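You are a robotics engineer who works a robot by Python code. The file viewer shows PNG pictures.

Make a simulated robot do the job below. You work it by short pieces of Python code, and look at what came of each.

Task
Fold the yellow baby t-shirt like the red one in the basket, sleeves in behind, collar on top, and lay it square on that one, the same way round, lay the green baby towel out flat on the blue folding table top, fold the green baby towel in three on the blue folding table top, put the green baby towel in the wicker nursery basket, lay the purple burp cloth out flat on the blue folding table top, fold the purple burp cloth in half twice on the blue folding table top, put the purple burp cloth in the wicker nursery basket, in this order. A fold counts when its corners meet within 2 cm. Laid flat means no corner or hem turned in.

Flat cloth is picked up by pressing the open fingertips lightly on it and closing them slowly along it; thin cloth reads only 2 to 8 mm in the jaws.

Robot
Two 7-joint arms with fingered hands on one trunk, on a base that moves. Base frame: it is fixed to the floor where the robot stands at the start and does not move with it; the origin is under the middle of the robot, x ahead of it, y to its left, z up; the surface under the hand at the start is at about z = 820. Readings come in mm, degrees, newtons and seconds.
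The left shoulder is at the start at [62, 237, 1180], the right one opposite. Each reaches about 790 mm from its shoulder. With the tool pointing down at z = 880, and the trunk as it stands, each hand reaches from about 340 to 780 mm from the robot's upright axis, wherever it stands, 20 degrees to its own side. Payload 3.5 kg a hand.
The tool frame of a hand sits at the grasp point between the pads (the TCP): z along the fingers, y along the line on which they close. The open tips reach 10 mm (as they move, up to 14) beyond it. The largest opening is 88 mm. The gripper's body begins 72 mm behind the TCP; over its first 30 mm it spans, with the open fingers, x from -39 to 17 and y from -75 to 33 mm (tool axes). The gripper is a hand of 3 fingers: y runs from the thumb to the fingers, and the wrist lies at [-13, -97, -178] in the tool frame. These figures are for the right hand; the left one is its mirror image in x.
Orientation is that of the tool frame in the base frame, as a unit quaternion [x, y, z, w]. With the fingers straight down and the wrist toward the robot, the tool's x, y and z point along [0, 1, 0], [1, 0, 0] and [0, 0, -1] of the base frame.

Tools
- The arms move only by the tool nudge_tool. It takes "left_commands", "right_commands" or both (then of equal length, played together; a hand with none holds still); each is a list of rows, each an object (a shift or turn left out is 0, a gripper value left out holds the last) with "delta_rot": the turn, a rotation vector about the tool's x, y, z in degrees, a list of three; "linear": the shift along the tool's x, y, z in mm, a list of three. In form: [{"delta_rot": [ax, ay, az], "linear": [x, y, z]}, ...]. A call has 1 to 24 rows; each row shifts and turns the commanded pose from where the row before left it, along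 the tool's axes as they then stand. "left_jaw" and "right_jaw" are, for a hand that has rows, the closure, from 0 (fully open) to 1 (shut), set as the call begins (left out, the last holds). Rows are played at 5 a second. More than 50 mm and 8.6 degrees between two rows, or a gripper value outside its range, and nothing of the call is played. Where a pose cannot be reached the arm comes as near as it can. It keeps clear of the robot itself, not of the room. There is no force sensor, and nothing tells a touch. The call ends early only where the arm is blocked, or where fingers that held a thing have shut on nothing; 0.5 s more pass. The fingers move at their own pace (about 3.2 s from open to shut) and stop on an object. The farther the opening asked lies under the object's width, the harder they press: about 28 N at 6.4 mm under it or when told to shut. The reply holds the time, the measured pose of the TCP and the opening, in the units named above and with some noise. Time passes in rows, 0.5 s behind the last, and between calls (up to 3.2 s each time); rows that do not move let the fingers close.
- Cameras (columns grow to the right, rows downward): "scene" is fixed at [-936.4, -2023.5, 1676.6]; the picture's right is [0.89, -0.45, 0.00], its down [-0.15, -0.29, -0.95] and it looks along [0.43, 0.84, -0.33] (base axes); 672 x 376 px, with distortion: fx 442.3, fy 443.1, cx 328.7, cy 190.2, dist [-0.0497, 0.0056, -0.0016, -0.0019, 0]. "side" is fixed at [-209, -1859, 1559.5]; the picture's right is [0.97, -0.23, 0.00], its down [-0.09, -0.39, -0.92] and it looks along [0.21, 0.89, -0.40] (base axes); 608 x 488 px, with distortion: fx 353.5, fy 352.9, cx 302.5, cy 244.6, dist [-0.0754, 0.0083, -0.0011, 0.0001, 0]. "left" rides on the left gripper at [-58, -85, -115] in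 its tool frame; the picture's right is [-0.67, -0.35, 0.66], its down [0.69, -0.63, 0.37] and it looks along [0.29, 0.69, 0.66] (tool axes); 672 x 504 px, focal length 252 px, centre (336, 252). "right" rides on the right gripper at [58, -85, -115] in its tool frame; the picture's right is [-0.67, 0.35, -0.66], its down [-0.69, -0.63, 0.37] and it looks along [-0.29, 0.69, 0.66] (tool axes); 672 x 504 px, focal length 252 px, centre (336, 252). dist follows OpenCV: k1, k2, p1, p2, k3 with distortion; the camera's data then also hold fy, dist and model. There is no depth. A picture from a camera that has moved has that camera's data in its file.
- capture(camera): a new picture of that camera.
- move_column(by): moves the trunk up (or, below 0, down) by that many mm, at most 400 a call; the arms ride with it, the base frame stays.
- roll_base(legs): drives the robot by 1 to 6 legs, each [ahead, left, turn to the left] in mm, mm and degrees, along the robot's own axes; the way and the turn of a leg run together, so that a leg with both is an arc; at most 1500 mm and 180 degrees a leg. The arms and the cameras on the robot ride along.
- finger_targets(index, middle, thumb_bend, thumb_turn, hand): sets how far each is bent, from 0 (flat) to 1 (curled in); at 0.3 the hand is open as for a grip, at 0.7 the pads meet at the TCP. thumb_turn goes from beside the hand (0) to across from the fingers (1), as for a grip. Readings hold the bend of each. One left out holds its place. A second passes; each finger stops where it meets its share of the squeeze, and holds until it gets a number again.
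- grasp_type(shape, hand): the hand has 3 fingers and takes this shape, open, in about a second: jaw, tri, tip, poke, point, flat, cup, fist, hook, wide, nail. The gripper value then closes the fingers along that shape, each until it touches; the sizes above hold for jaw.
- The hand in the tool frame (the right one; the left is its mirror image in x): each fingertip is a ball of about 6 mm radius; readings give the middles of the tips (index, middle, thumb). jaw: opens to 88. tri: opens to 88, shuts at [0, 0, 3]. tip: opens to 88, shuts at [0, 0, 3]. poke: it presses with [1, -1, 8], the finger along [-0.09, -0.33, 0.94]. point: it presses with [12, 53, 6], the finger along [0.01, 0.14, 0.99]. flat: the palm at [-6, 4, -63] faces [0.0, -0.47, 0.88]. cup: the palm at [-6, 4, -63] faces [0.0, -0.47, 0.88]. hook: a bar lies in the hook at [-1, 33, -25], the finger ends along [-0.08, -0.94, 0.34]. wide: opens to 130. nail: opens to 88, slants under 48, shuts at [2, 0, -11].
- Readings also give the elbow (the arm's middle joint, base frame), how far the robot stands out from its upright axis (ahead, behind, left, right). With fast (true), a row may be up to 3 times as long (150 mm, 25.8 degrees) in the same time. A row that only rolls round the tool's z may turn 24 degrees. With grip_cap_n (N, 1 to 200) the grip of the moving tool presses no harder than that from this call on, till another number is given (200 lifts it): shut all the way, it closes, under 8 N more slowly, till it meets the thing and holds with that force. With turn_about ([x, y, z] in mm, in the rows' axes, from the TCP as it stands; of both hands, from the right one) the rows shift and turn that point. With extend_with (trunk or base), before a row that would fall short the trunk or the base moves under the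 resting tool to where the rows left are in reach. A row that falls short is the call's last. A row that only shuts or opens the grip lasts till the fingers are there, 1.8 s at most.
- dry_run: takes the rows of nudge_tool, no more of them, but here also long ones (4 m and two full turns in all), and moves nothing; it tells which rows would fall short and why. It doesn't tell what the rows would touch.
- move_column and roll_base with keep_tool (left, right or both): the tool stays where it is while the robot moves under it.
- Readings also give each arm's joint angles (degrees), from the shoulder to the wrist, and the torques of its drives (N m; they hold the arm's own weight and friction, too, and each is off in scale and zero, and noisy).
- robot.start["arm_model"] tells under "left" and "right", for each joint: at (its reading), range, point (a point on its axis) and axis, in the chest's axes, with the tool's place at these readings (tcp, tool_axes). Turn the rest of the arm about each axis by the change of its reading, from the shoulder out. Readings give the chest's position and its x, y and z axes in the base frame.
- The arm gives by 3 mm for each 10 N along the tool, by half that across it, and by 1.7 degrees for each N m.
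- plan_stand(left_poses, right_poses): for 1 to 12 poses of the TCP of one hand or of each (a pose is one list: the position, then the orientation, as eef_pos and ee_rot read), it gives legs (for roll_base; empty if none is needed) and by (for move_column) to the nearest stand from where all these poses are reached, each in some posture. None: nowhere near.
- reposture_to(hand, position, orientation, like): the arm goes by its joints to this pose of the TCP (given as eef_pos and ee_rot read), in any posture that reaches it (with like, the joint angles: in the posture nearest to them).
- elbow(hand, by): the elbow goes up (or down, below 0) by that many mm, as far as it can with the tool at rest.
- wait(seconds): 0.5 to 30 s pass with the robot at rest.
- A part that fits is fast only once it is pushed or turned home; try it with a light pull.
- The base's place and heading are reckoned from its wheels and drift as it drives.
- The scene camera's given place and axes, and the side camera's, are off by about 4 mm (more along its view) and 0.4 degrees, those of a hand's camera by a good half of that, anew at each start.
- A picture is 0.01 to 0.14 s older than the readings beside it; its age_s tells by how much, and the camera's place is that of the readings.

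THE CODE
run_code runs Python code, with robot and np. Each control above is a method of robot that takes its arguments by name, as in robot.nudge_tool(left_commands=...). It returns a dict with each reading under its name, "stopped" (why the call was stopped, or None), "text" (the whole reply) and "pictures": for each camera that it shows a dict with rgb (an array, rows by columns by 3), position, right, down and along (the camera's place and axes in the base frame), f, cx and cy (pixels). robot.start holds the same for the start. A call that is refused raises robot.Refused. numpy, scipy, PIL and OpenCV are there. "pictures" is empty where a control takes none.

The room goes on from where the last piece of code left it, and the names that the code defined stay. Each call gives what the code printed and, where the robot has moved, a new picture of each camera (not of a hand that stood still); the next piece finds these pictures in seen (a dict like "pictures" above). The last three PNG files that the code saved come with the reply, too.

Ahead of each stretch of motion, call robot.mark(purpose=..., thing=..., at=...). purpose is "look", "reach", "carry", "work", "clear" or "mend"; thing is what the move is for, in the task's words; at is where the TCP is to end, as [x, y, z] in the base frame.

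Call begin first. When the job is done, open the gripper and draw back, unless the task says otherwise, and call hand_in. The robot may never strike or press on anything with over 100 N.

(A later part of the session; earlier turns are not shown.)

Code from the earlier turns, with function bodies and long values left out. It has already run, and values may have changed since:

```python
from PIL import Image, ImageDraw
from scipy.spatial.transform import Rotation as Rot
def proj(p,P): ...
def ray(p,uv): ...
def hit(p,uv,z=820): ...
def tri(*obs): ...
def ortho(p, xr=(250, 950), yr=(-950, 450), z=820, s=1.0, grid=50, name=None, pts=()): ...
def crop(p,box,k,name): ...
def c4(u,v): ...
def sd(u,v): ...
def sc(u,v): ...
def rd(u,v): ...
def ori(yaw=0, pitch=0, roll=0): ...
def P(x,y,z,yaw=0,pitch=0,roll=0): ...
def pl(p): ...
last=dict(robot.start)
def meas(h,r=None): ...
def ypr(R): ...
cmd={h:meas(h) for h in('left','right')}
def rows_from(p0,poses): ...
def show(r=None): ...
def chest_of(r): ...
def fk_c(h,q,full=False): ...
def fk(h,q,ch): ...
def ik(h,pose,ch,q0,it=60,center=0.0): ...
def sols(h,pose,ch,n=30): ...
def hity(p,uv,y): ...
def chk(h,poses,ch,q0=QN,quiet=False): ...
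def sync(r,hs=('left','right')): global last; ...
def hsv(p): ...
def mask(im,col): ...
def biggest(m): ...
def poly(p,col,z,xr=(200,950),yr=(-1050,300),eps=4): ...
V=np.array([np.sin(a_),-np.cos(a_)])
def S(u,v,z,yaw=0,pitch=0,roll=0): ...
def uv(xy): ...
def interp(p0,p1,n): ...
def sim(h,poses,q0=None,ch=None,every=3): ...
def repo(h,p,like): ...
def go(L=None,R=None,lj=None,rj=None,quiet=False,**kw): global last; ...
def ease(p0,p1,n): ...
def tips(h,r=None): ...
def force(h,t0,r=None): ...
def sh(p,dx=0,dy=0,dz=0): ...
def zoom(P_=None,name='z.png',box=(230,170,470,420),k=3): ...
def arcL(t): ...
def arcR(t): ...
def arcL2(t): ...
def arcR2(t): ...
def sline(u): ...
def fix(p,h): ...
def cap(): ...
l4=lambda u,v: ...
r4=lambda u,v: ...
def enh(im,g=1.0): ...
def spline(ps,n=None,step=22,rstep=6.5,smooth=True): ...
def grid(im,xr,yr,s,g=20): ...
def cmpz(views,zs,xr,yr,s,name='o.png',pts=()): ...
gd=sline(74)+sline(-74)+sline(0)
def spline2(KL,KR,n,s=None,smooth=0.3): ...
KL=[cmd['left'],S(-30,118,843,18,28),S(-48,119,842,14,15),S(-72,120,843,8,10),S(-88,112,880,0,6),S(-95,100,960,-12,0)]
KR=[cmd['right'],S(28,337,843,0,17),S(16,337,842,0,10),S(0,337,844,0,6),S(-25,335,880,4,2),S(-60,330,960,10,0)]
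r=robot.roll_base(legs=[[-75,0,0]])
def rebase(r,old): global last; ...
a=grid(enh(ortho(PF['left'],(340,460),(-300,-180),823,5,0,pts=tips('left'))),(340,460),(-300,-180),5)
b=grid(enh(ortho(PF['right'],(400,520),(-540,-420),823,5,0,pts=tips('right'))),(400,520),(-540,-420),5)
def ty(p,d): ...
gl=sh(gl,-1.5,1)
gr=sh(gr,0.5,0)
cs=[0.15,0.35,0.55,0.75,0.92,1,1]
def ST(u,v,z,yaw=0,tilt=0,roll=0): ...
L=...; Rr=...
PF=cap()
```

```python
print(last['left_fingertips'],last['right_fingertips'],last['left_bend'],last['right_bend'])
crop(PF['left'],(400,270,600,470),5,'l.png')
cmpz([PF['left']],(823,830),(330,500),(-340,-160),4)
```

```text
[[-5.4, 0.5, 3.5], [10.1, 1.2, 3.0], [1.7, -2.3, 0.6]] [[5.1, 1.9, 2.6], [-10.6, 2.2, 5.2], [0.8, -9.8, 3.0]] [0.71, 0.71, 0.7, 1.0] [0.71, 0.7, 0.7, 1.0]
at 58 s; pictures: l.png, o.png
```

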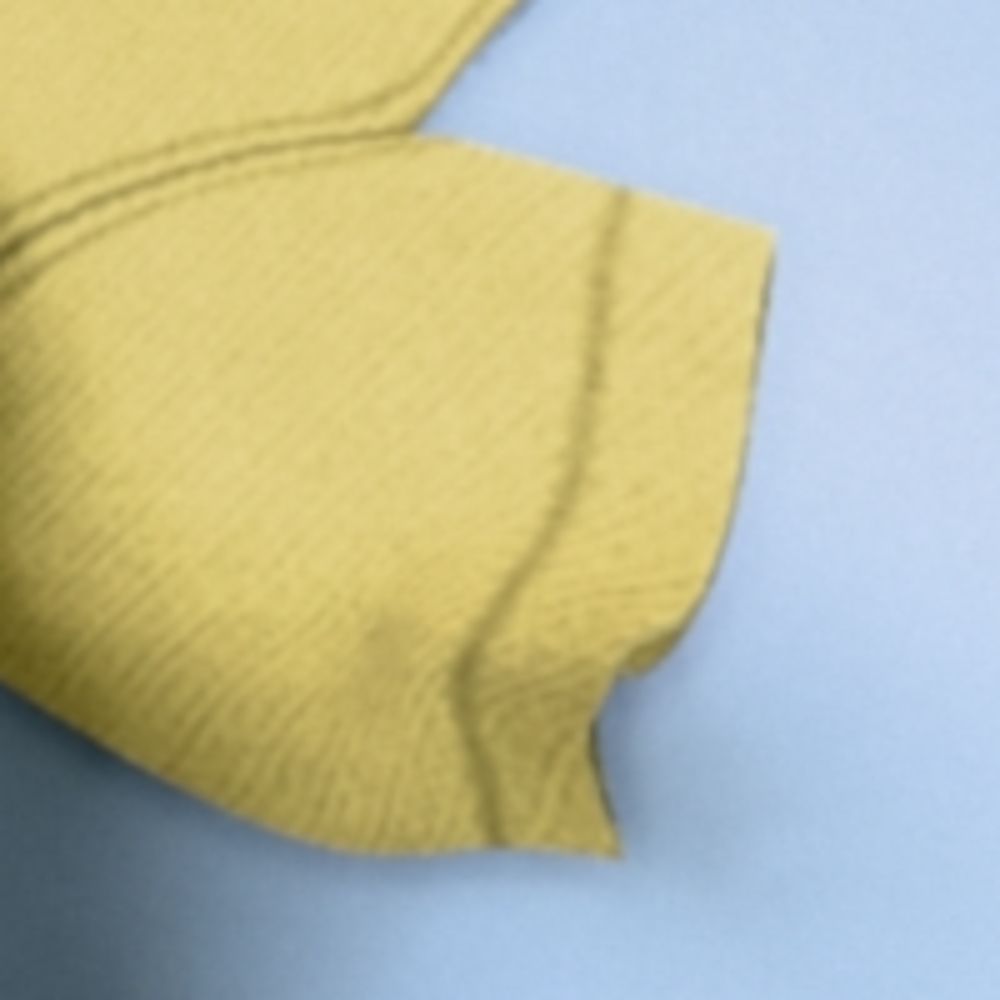

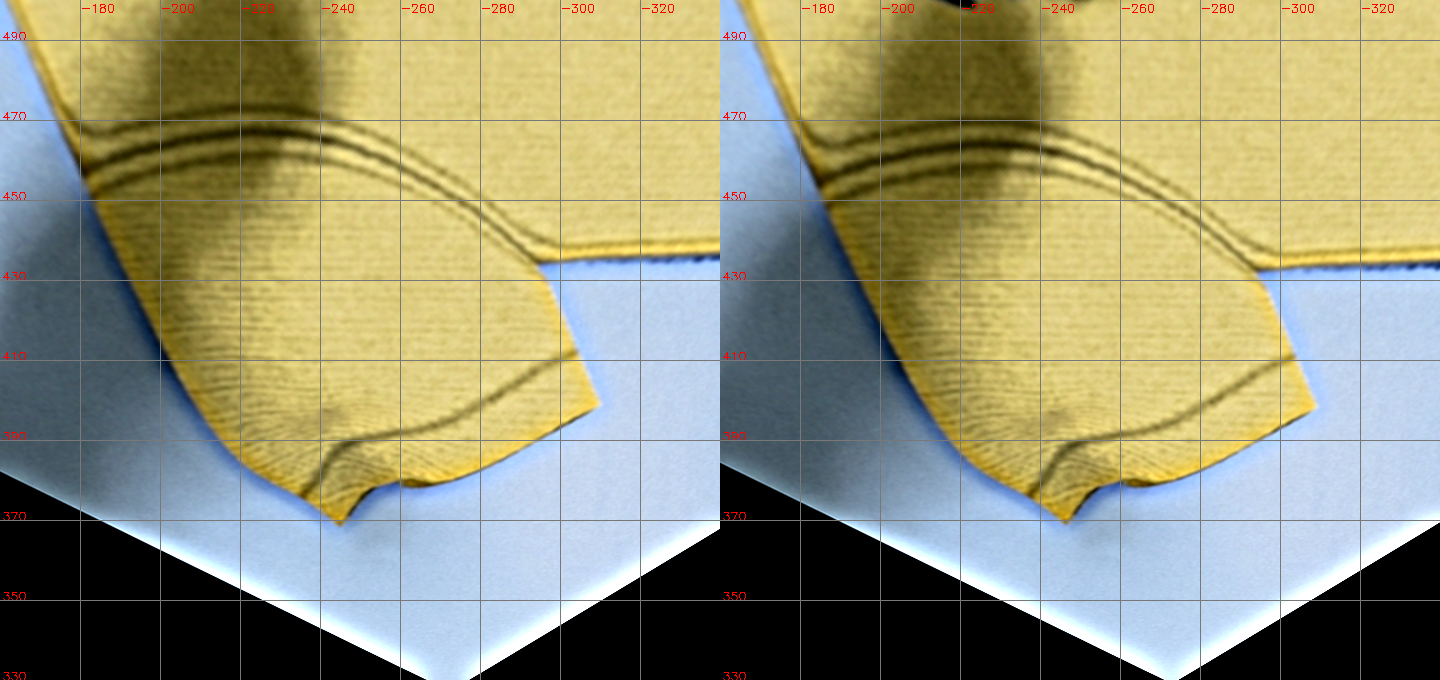

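```python
robot.mark(purpose='mend',thing='yellow baby t-shirt',at=[407,-260,830])
gl=P(407,-260,829.7,4)
go(spline([cmd['left'],sh(gl,10,2,40),gl],8),None,lj=0.58)
PF=cap(); print(last['left_fingertips'])
Image.fromarray(grid(enh(ortho(PF['left'],(340,460),(-320,-200),823,5,0,pts=tips('left'))),(340,460),(-320,-200),5)).save('o.png')
```

```text
t 60.4 stopped None base [-25.6, -355.0, 0.0] chest [2.3, -357.3, 1103.8]
  left [ 406.7 -260.8  831.2] [ 3.9  0.1 -0.1] err [-0.3 -0.8  1.5] w 38.2 q [  70.   49.  -71.  131.   72. -118.  136.] elb [303.0, 33.0, 1015.9]
  right [ 476.9 -472.9  850.4] [29.9 -4.3 -2.1] err [ 0.1 -0.1  0.4] w 0.0 q [ 94.  62. -92. 116.  72. -59.  76.] elb [304.0, -769.0, 1138.0]
[[-3.9, 24.4, 2.6], [8.7, 25.9, 3.0], [-0.2, -25.2, 1.5]]
at 60 s; pictures: scene, left, side, o.png
```

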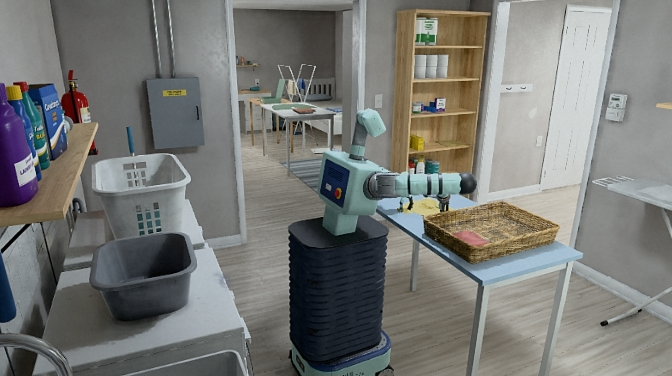

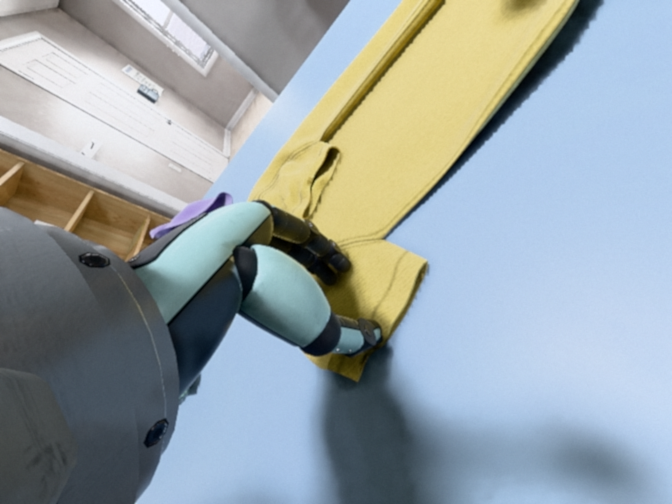

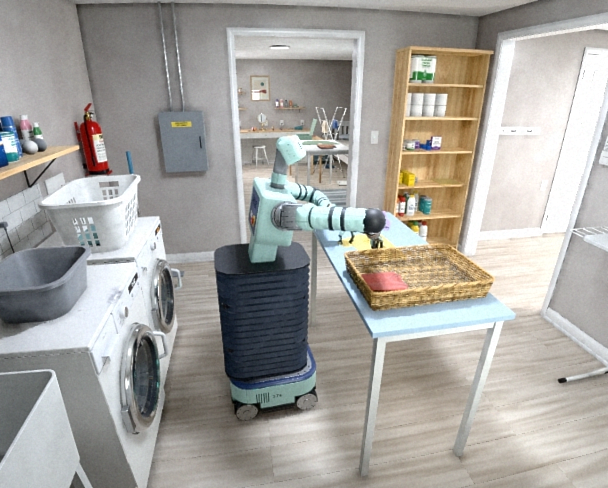

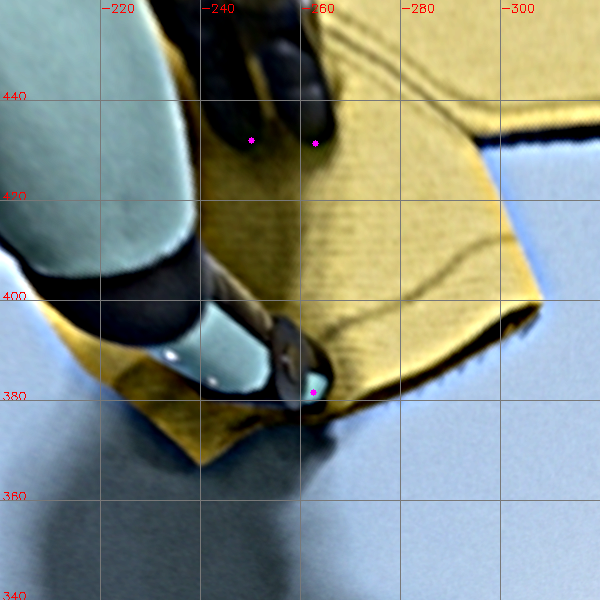

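```python
def gap(h):
    f=np.array(last[h+'_fingertips']); return round(float((f[0,1]+f[1,1])/2-f[2,1]),1)
cs=[0.12,0.3,0.48,0.66,0.84,1,1,1]
go([sh(ty(gl,15*c),0,0,-0.5) for c in cs],None,lj=1); print(gap('left'),last['left_fingertips'],uv(cmd['left'][0]))
robot.mark(purpose='work',thing='yellow baby t-shirt',at=[580,-268,848])
go(spline([cmd['left'],ST(-140,124,852,6,0),ST(-108,122,880,4,-4)],6),None); print(gap('left'),gap('right'))
PF=cap(); _=zoom(PF)
```

```text
t 62.5 stopped None base [-25.6, -355.0, 0.0] chest [1.9, -357.5, 1103.8]
  left [ 421.8 -259.8  832.5] [ 3.9  0.1 -0.1] err [-0.2 -0.8  3.3] w 0.0 q [  70.   49.  -70.  128.   72. -116.  133.] elb [304.0, 34.0, 1018.0]
  right [ 476.9 -473.1  850.4] [29.9 -4.3 -2.1] err [ 0.1 -0.3  0.4] w 0.0 q [ 94.  62. -92. 116.  72. -59.  76.] elb [304.0, -769.0, 1138.0]
12.9 [[-4.8, 3.5, 4.2], [8.9, 2.1, 4.1], [0.0, -10.1, 4.0]] [-154.5  123.8]
t 64.4 stopped None base [-25.6, -355.0, 0.0] chest [2.9, -357.2, 1103.7]
  left [ 468.4 -260.2  880.5] [ 0.6 -4.1  0.1] err [-0.1 -0.3  0.5] w 0.0 q [  76.   51.  -63.  119.   82. -109.  117.] elb [316.0, 31.0, 1053.0]
  right [ 477.1 -472.8  850.3] [29.9 -4.3 -2.1] err [ 0.3 -0.   0.3] w 0.0 q [ 94.  62. -92. 116.  72. -60.  76.] elb [304.0, -769.0, 1138.0]
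10.7 11.9
at 64 s; pictures: scene, left, side, z.png
```

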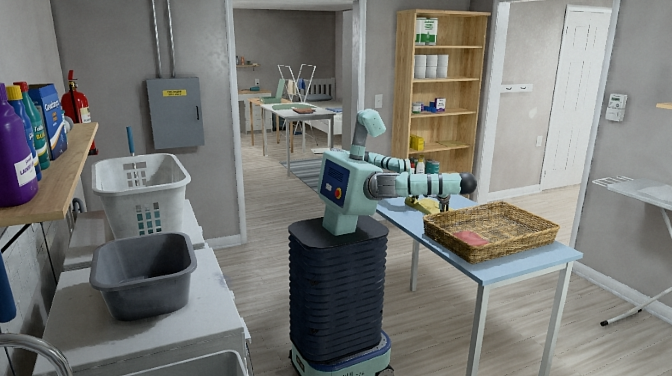

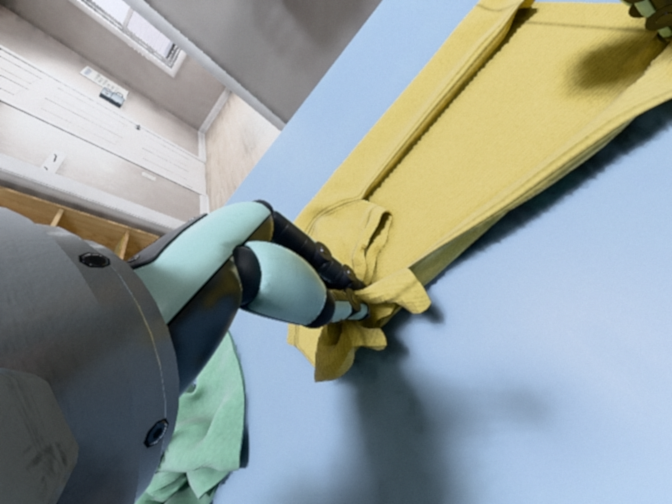

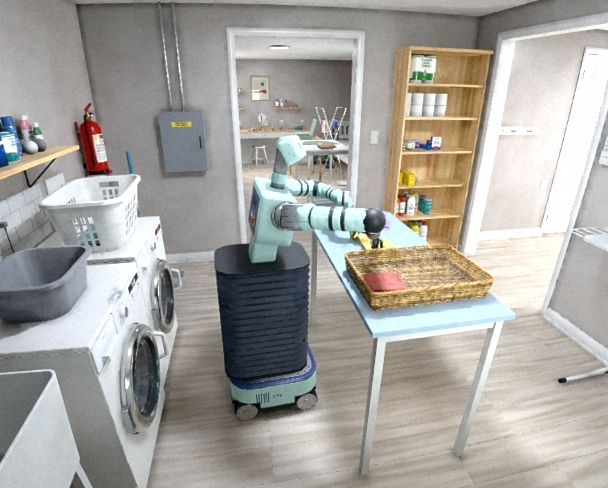

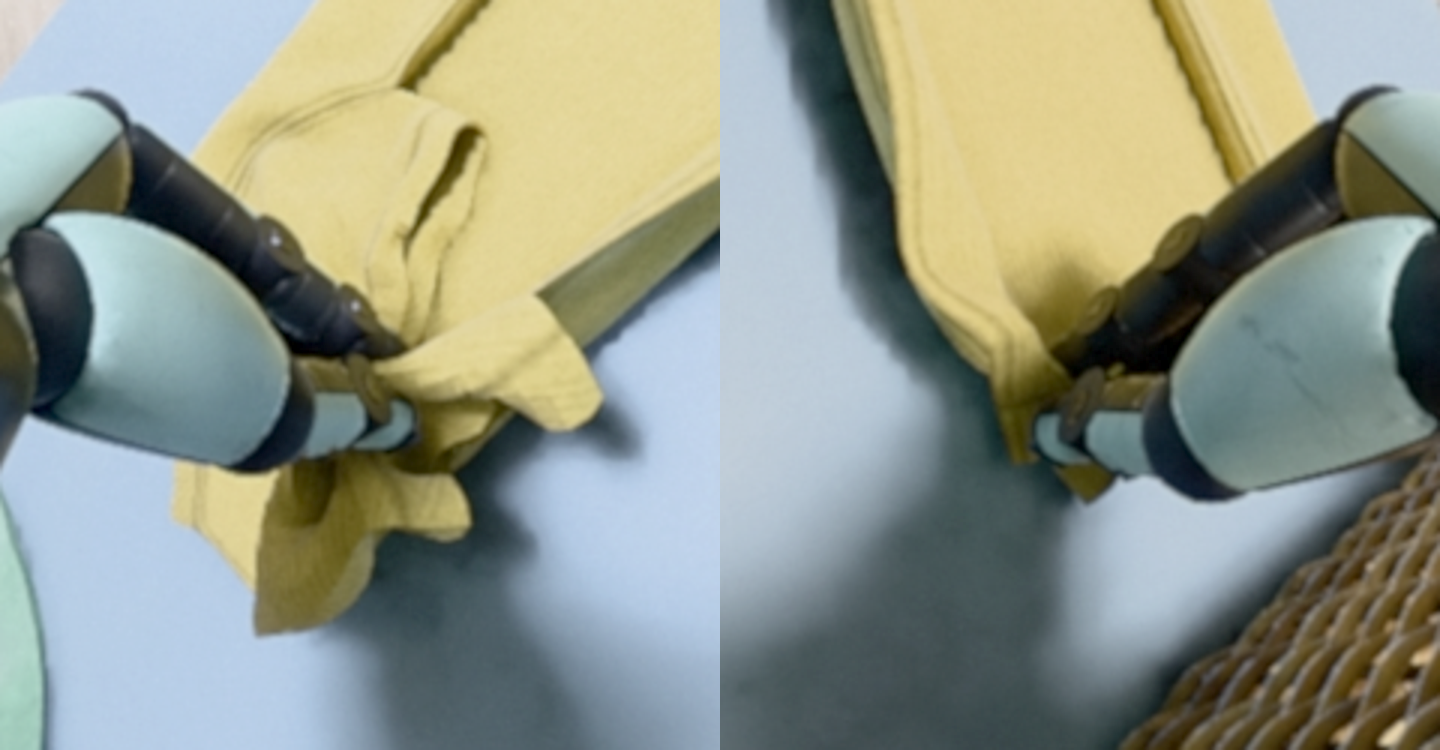

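```python
cmpz([PF['left'],PF['right']],(823,834),(380,680),(-540,-100),1.9,pts=gd)
```

```text
at 64 s; pictures: o.png
```

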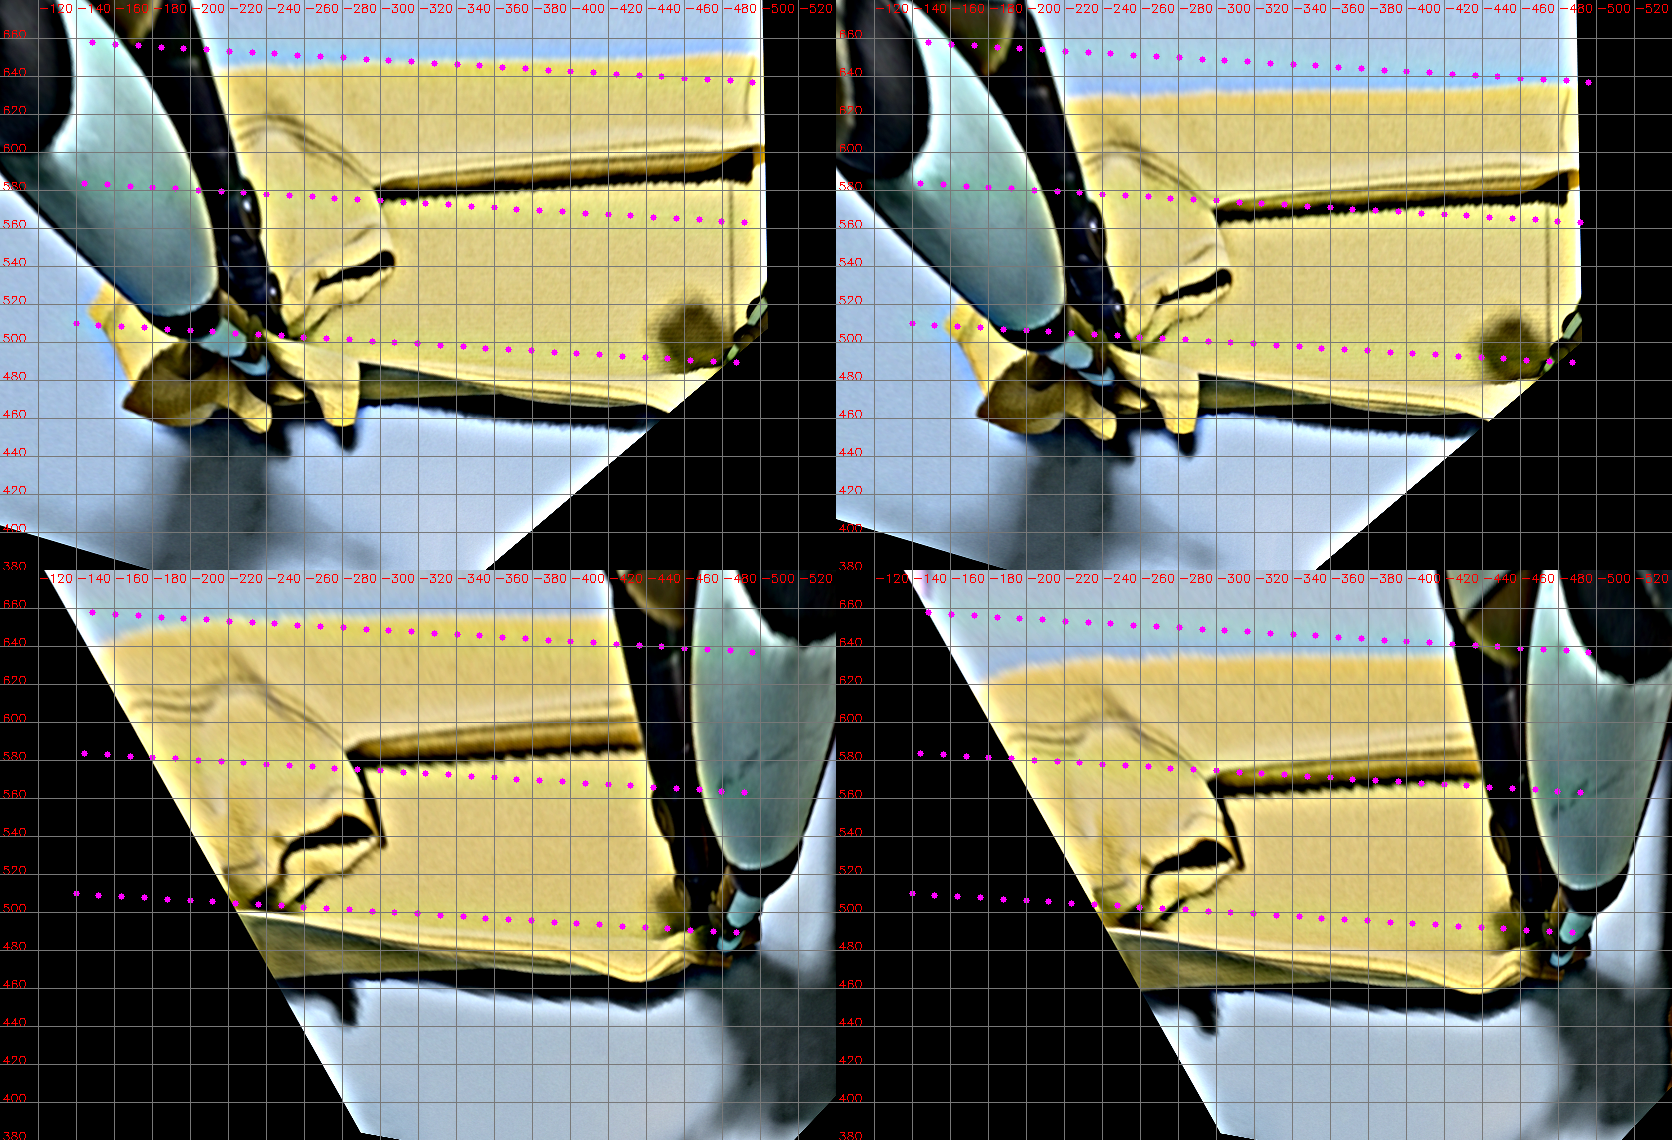

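```python
O=np.array([564.,-150]);a_=np.radians(-0.3);U=np.array([np.cos(a_),np.sin(a_)]);V=np.array([np.sin(a_),-np.cos(a_)])
def S(u,v,z,yaw=0,pitch=0,roll=0):
    xy=O+u*U+v*V; return P(xy[0],xy[1],z,yaw+np.degrees(a_),pitch,roll)
gd=sline(74)+sline(-74)+sline(0)
print(uv(cmd['left'][0]),uv(cmd['right'][0]))
KL=[cmd['left'],ST(-78,110,891,0,-10),ST(-52,109,871,-5,-20),ST(-30,108,854,-10,-30),ST(-12,108,849,-14,-36)]
KR=[cmd['right'],ST(-75,324,853,24,-12,-3),ST(-64,325,847,18,-20,-2),ST(-55,326,843,12,-28),ST(-48,327,842,8,-34)]
L,Rr=spline2(KL,KR,11); sim('left',L,every=6); sim('right',Rr,every=6)
go(L,Rr); print(gap('left'),gap('right'))
PF=cap(); zoom(PF)
cmpz([PF['left'],PF['right']],(834,),(420,680),(-540,-100),2.2,pts=gd)
```

```text
[-95.  110.4] [-85.5 323.2]
   left [ 512.8 -258.7  869.9] [ -6.  -20.5  -2. ] q [  78.   44.  -59.   94.   97. -103.   90.] e 0 a 0 elb [ 331.    4. 1047.]
   left [ 551.4 -257.9  849. ] [-17.4 -34.8 -10. ] q [  81.   33.  -56.   61.  111. -106.   63.] e 0 a 0 elb [ 349.  -55. 1039.]
   right [ 498.9 -474.7  846.7] [ 18.4 -19.5   4.6] q [ 98.  55. -94.  99. 100. -64.  69.] e 0 a 0 elb [ 326. -735. 1143.]
   right [ 514.3 -476.7  842. ] [  9.3 -33.6   5.4] q [ 99.  47. -95.  80. 122. -76.  66.] e 0 a 0 elb [ 345. -697. 1135.]
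t 67.1 stopped None base [-25.6, -355.0, 0.0] chest [3.5, -357.2, 1103.7]
  left [ 551.5 -258.9  849.6] [-17.6 -34.6 -10.1] err [ 0.1 -1.   0.6] w 0.0 q [  81.   34.  -56.   63.  112. -106.   64.] elb [347.0, -51.0, 1042.0]
  right [ 514.1 -476.5  842.3] [  9.4 -33.7   5.5] err [-0.2  0.2  0.3] w 0.0 q [ 99.  47. -94.  81. 122. -77.  68.] elb [342.0, -700.0, 1136.0]
10.1 12.2
at 67 s; pictures: scene, right, left, side, z.png, o.png
```

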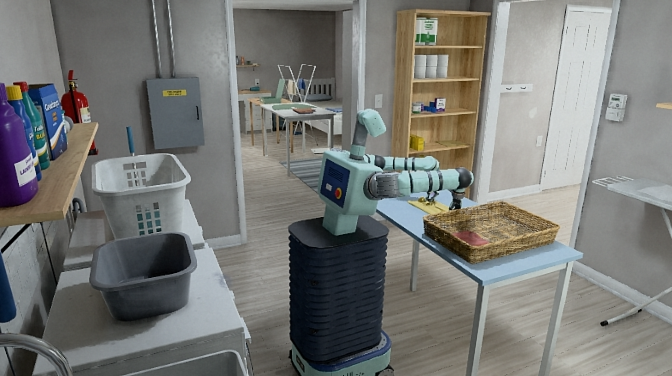

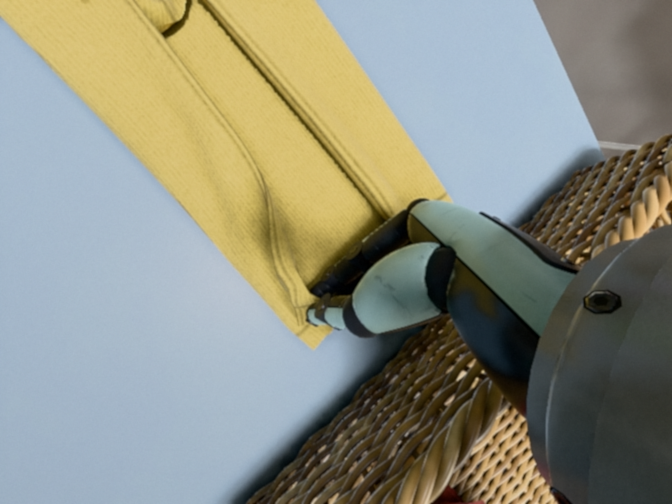

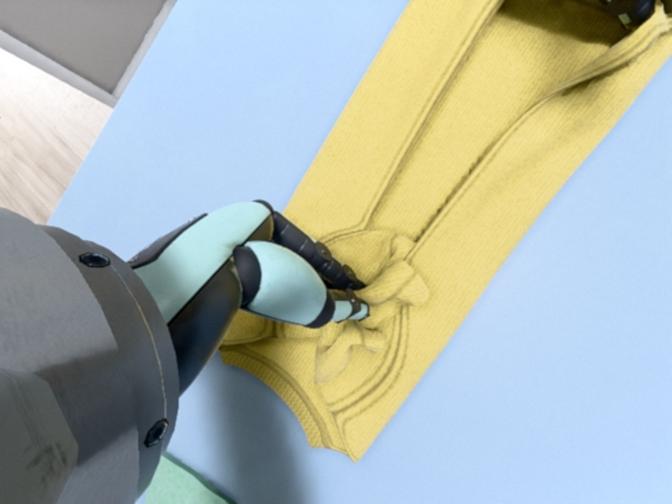

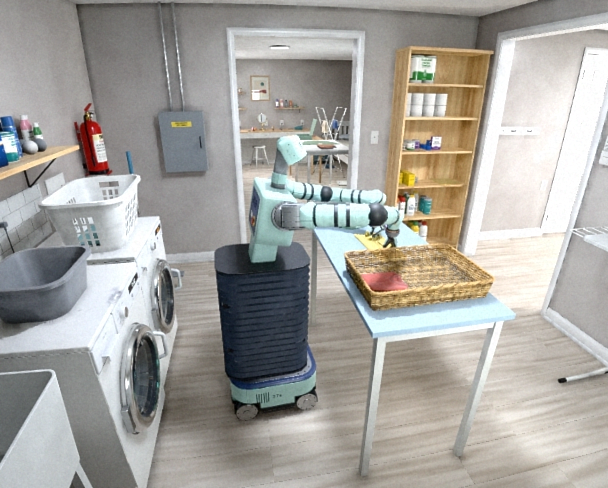

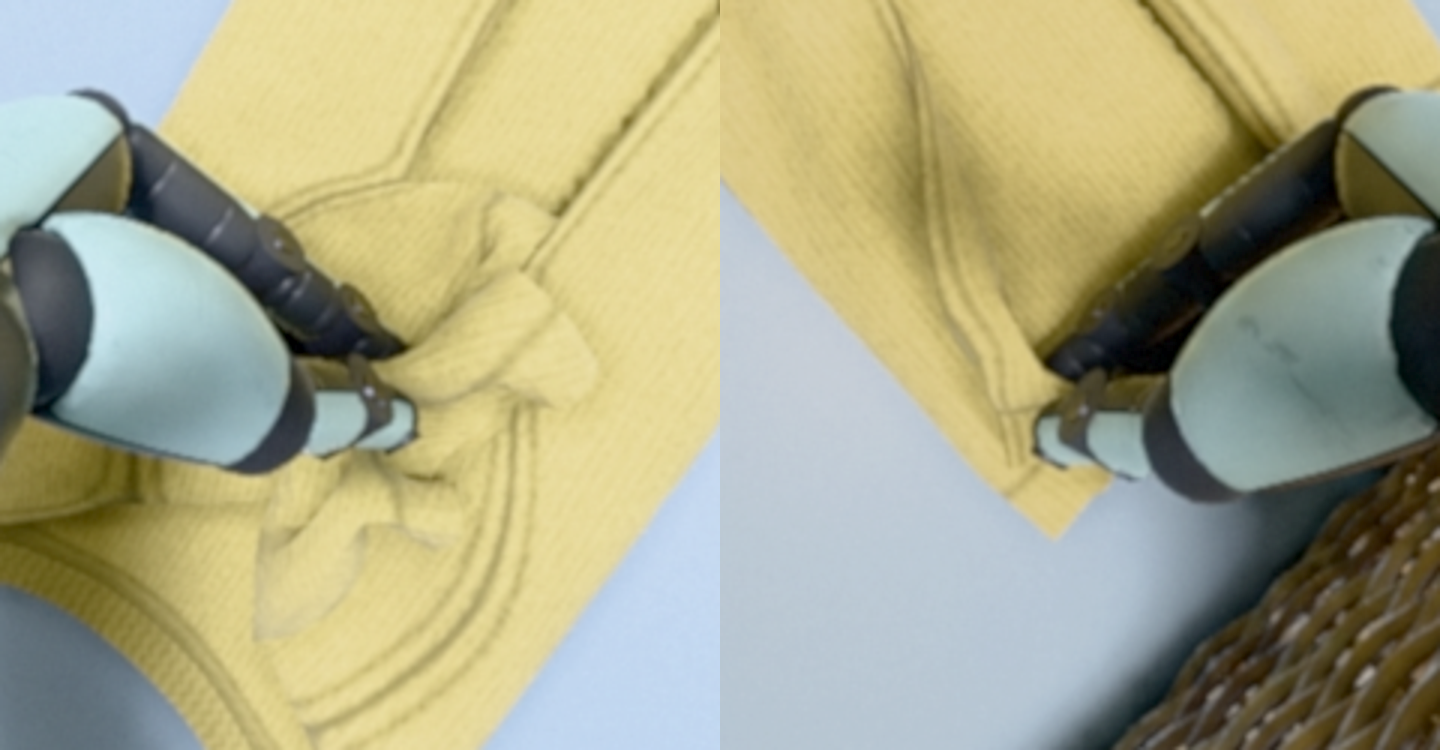

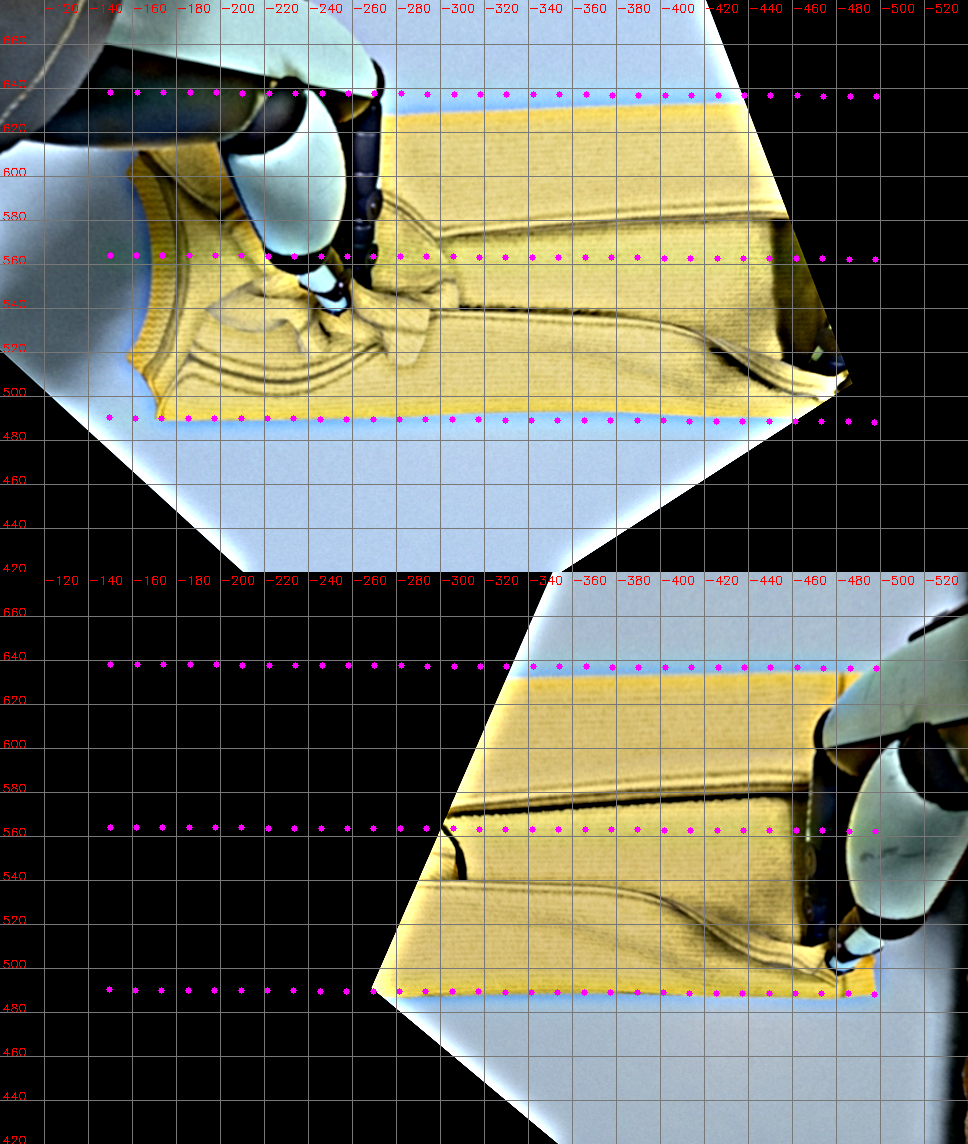

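```python
robot.mark(purpose='work',thing='yellow baby t-shirt',at=[625,-255,850])
KL=[cmd['left'],ST(0,107,850,-12,-26),ST(28,105,850,-10,-8),ST(62,103,851,-10,4),ST(78,103,858,-12,6),ST(70,130,910,-25,2),ST(55,190,970,-45,0)]
KR=[cmd['right'],ST(-38,328,841,6,-24),ST(-16,331,840,4,-6),ST(6,334,841,2,8),ST(14,335,848,2,10),ST(-10,335,900,4,5),ST(-70,330,960,8,0)]
L,Rr=spline2(KL,KR,21,s=[0,2.5,5.5,9,11,15,21],smooth=0.0)
go(L[:11],Rr[:11],lj=0.62,rj=0.62,quiet=True)
robot.mark(purpose='reach',thing='yellow baby t-shirt',at=[625,-478,831])
go(L[11:],Rr[11:])
PF=cap()
cmpz([PF['left'],PF['right']],(834,),(440,680),(-540,-100),2.6,pts=gd)
```

```text
t 72.9 stopped None base [-25.6, -355.0, 0.0] chest [3.8, -357.5, 1102.8]
  left [ 617.2 -341.   969.9] [-45.5  -0.   -0.1] err [-0.8 -0.7 -0.1] w 35.0 q [ 88.  33. -50.  70.  95. -82.  29.] elb [357.0, -66.0, 1079.0]
  right [ 493.1 -479.8  959.7] [ 7.7  0.2 -0. ] err [ 0.8 -0.2 -0.3] w 33.0 q [115.  65. -97. 120.  85. -72. 102.] elb [288.0, -760.0, 1223.0]
at 73 s; pictures: scene, right, left, side, o.png
```

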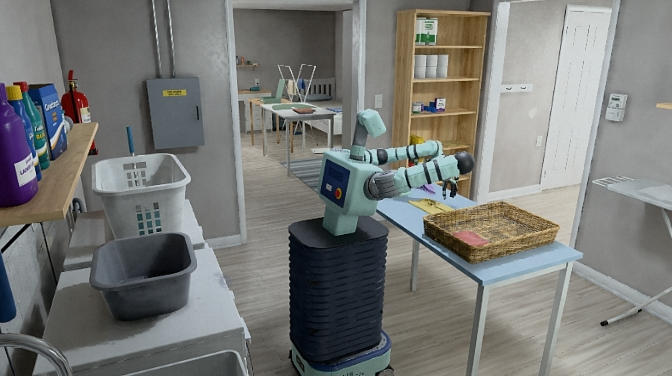

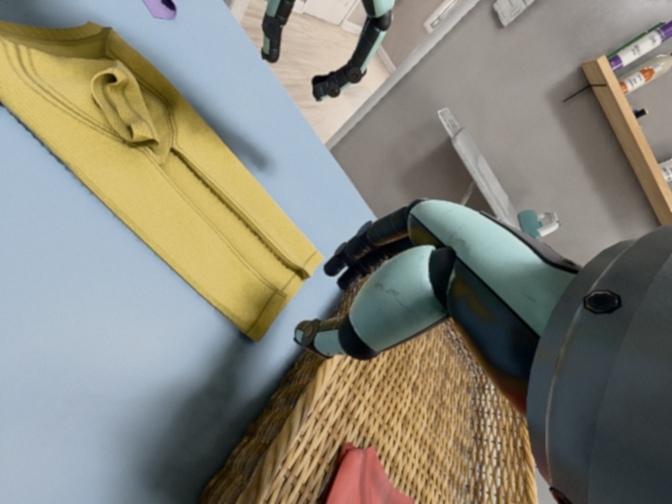

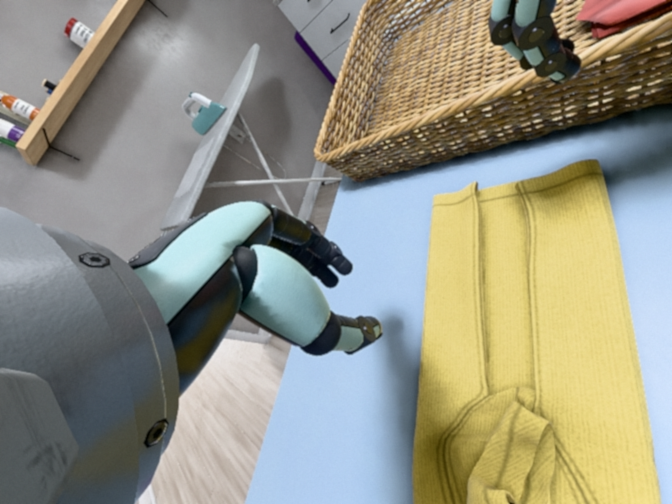

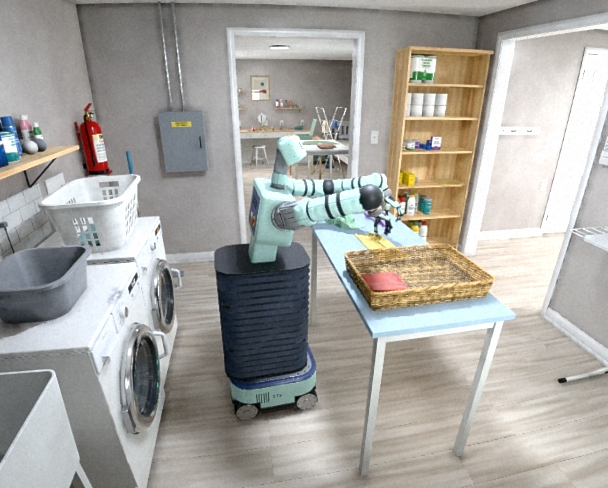

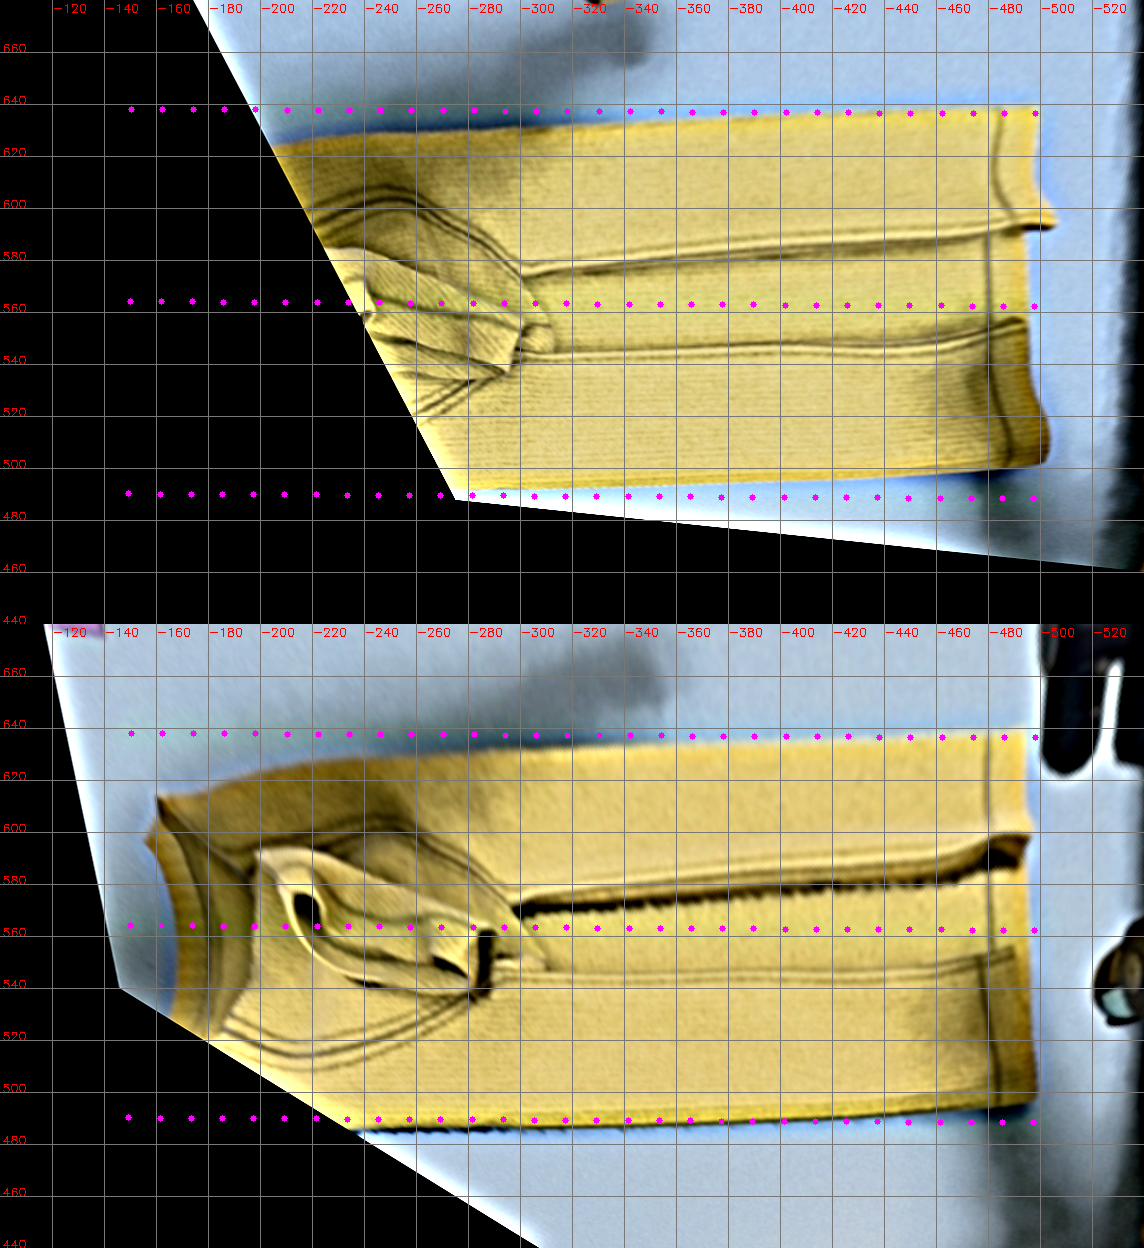

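```python
crop(PF['right'],(40,20,220,190),6,'r.png'); crop(PF['left'],(430,360,610,504),6,'l.png')
cmpz([PF['left'],PF['right']],(842,852,862),(500,630),(-320,-170),3.8)
```

```text
at 73 s; pictures: r.png, l.png, o.png
```

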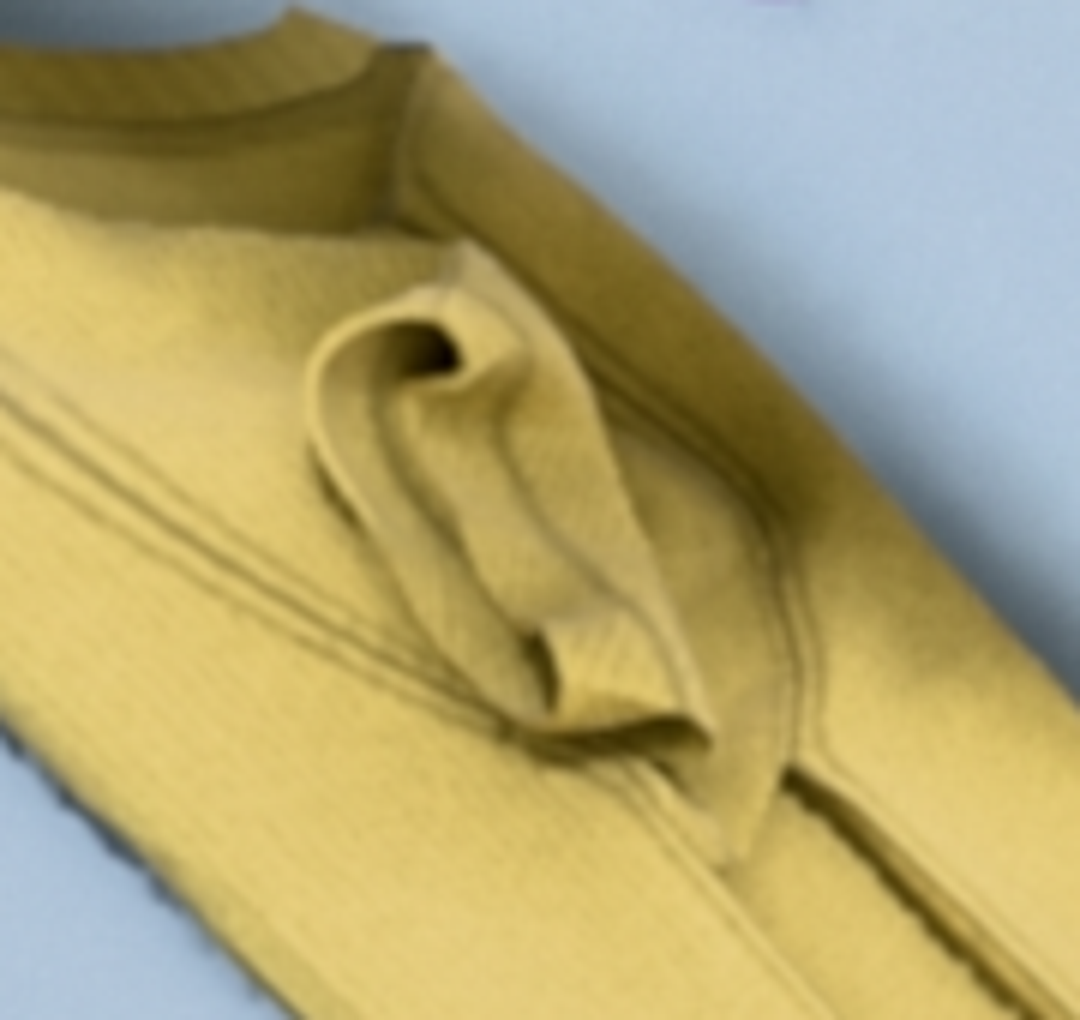

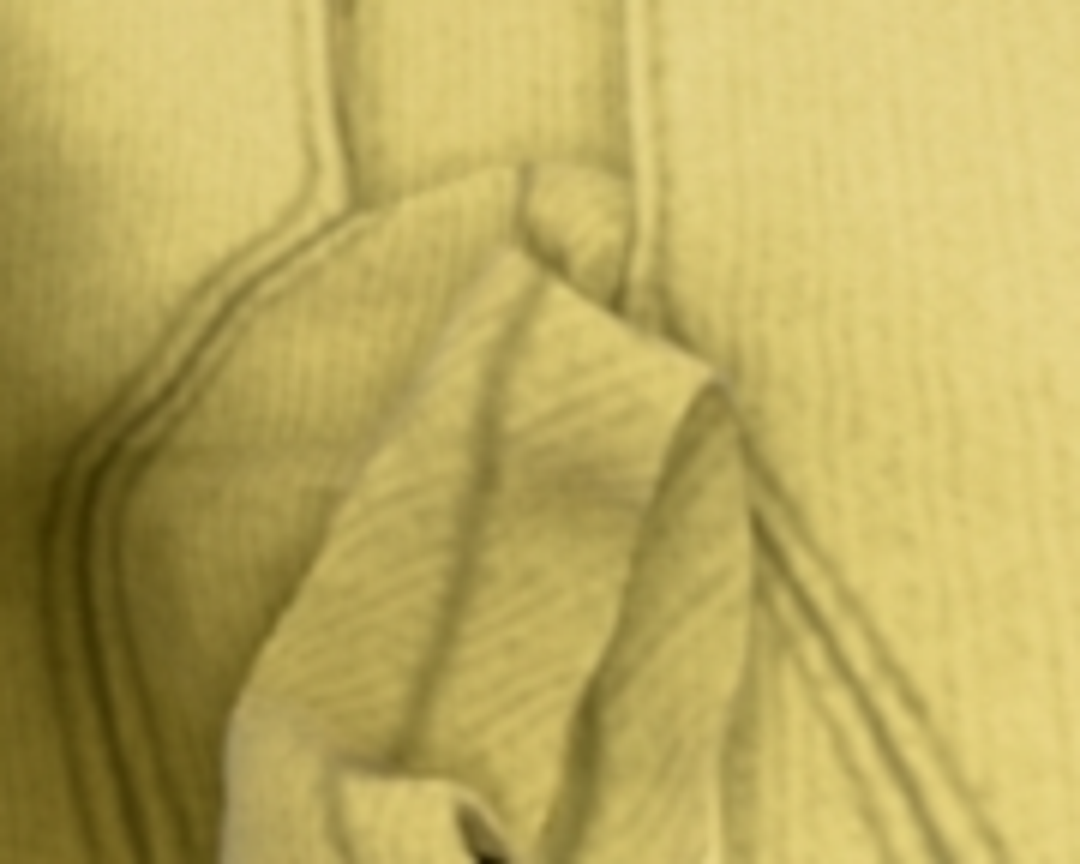

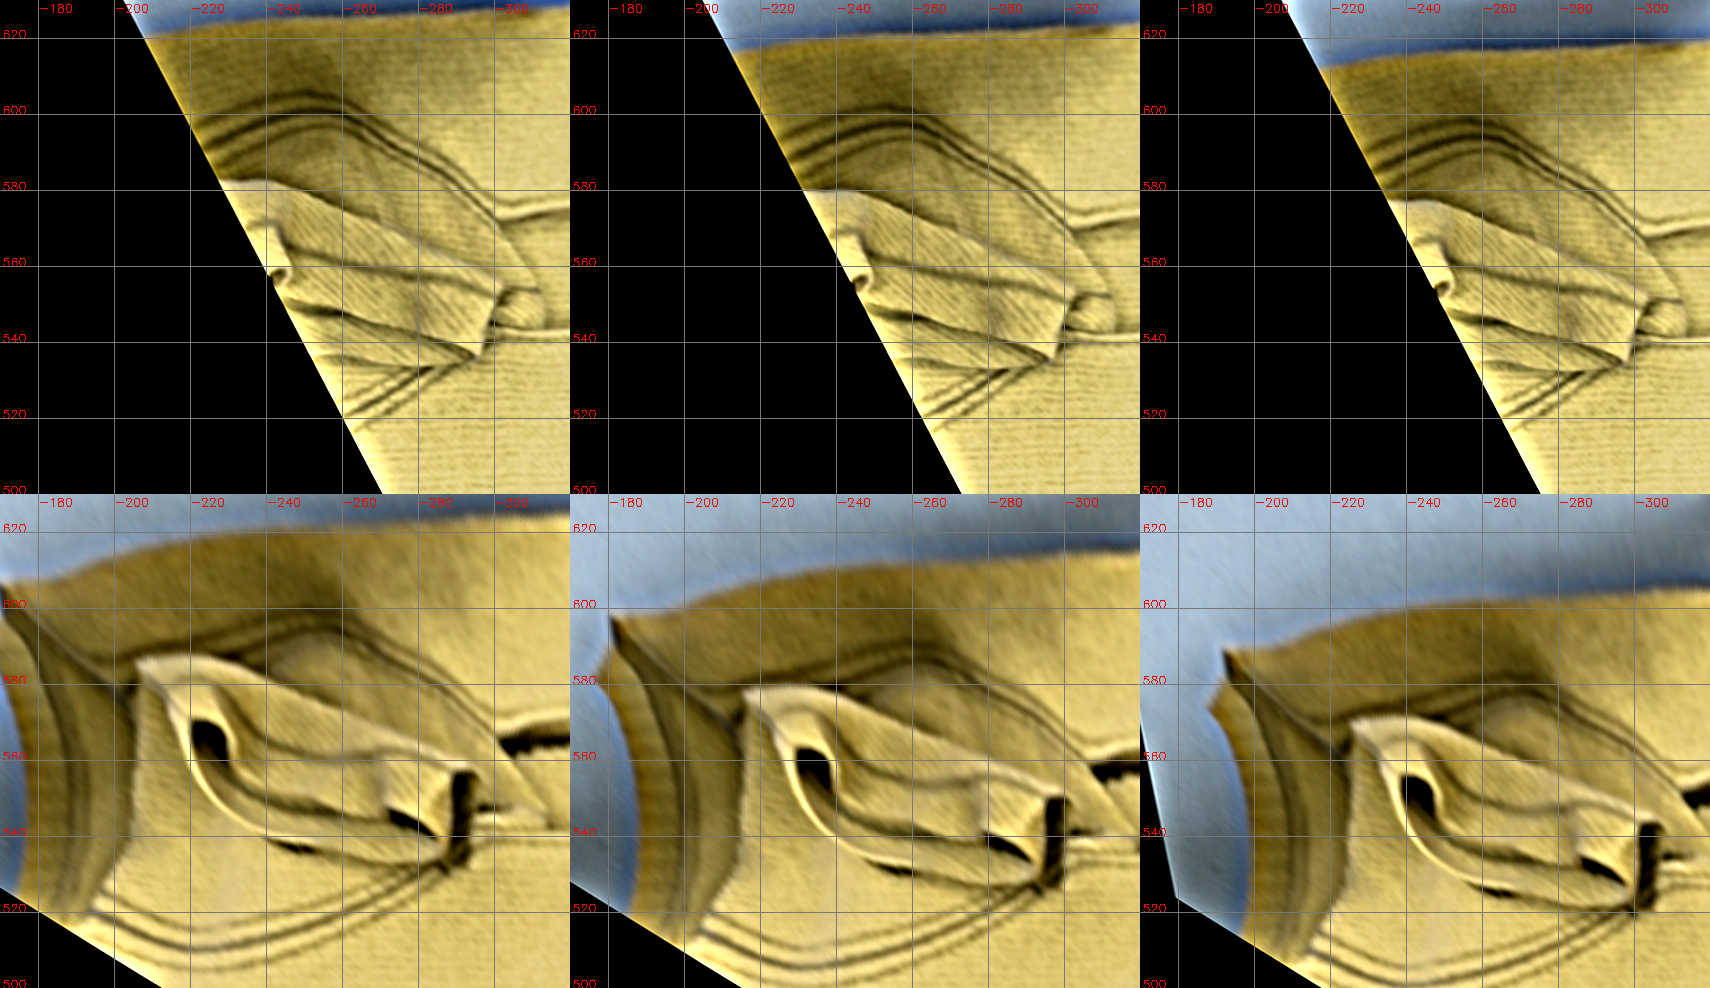

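```python
robot.mark(purpose='mend',thing='yellow baby t-shirt',at=[596,-246,853])
gl=P(550,-246,852,-18)
go(spline([cmd['left'],P(560,-255,900,-22),gl],9),None,lj=0.68)
PF=cap(); _=zoom(PF,box=(230,190,470,440))
```

```text
t 75.1 stopped None base [-25.6, -355.0, 0.0] chest [3.4, -357.0, 1102.8]
  left [ 548.8 -246.7  852.1] [-18.    0.1  -0.3] err [-1.2 -0.7  0.1] w 27.2 q [ 68.  49. -56. 103.  70. -81.  72.] elb [302.0, 38.0, 1018.0]
  right [ 493.1 -479.5  959.8] [ 7.7  0.2 -0. ] err [ 0.8  0.1 -0.2] w 33.0 q [115.  65. -97. 120.  85. -72. 102.] elb [289.0, -759.0, 1223.0]
at 75 s; pictures: scene, left, side, z.png
```

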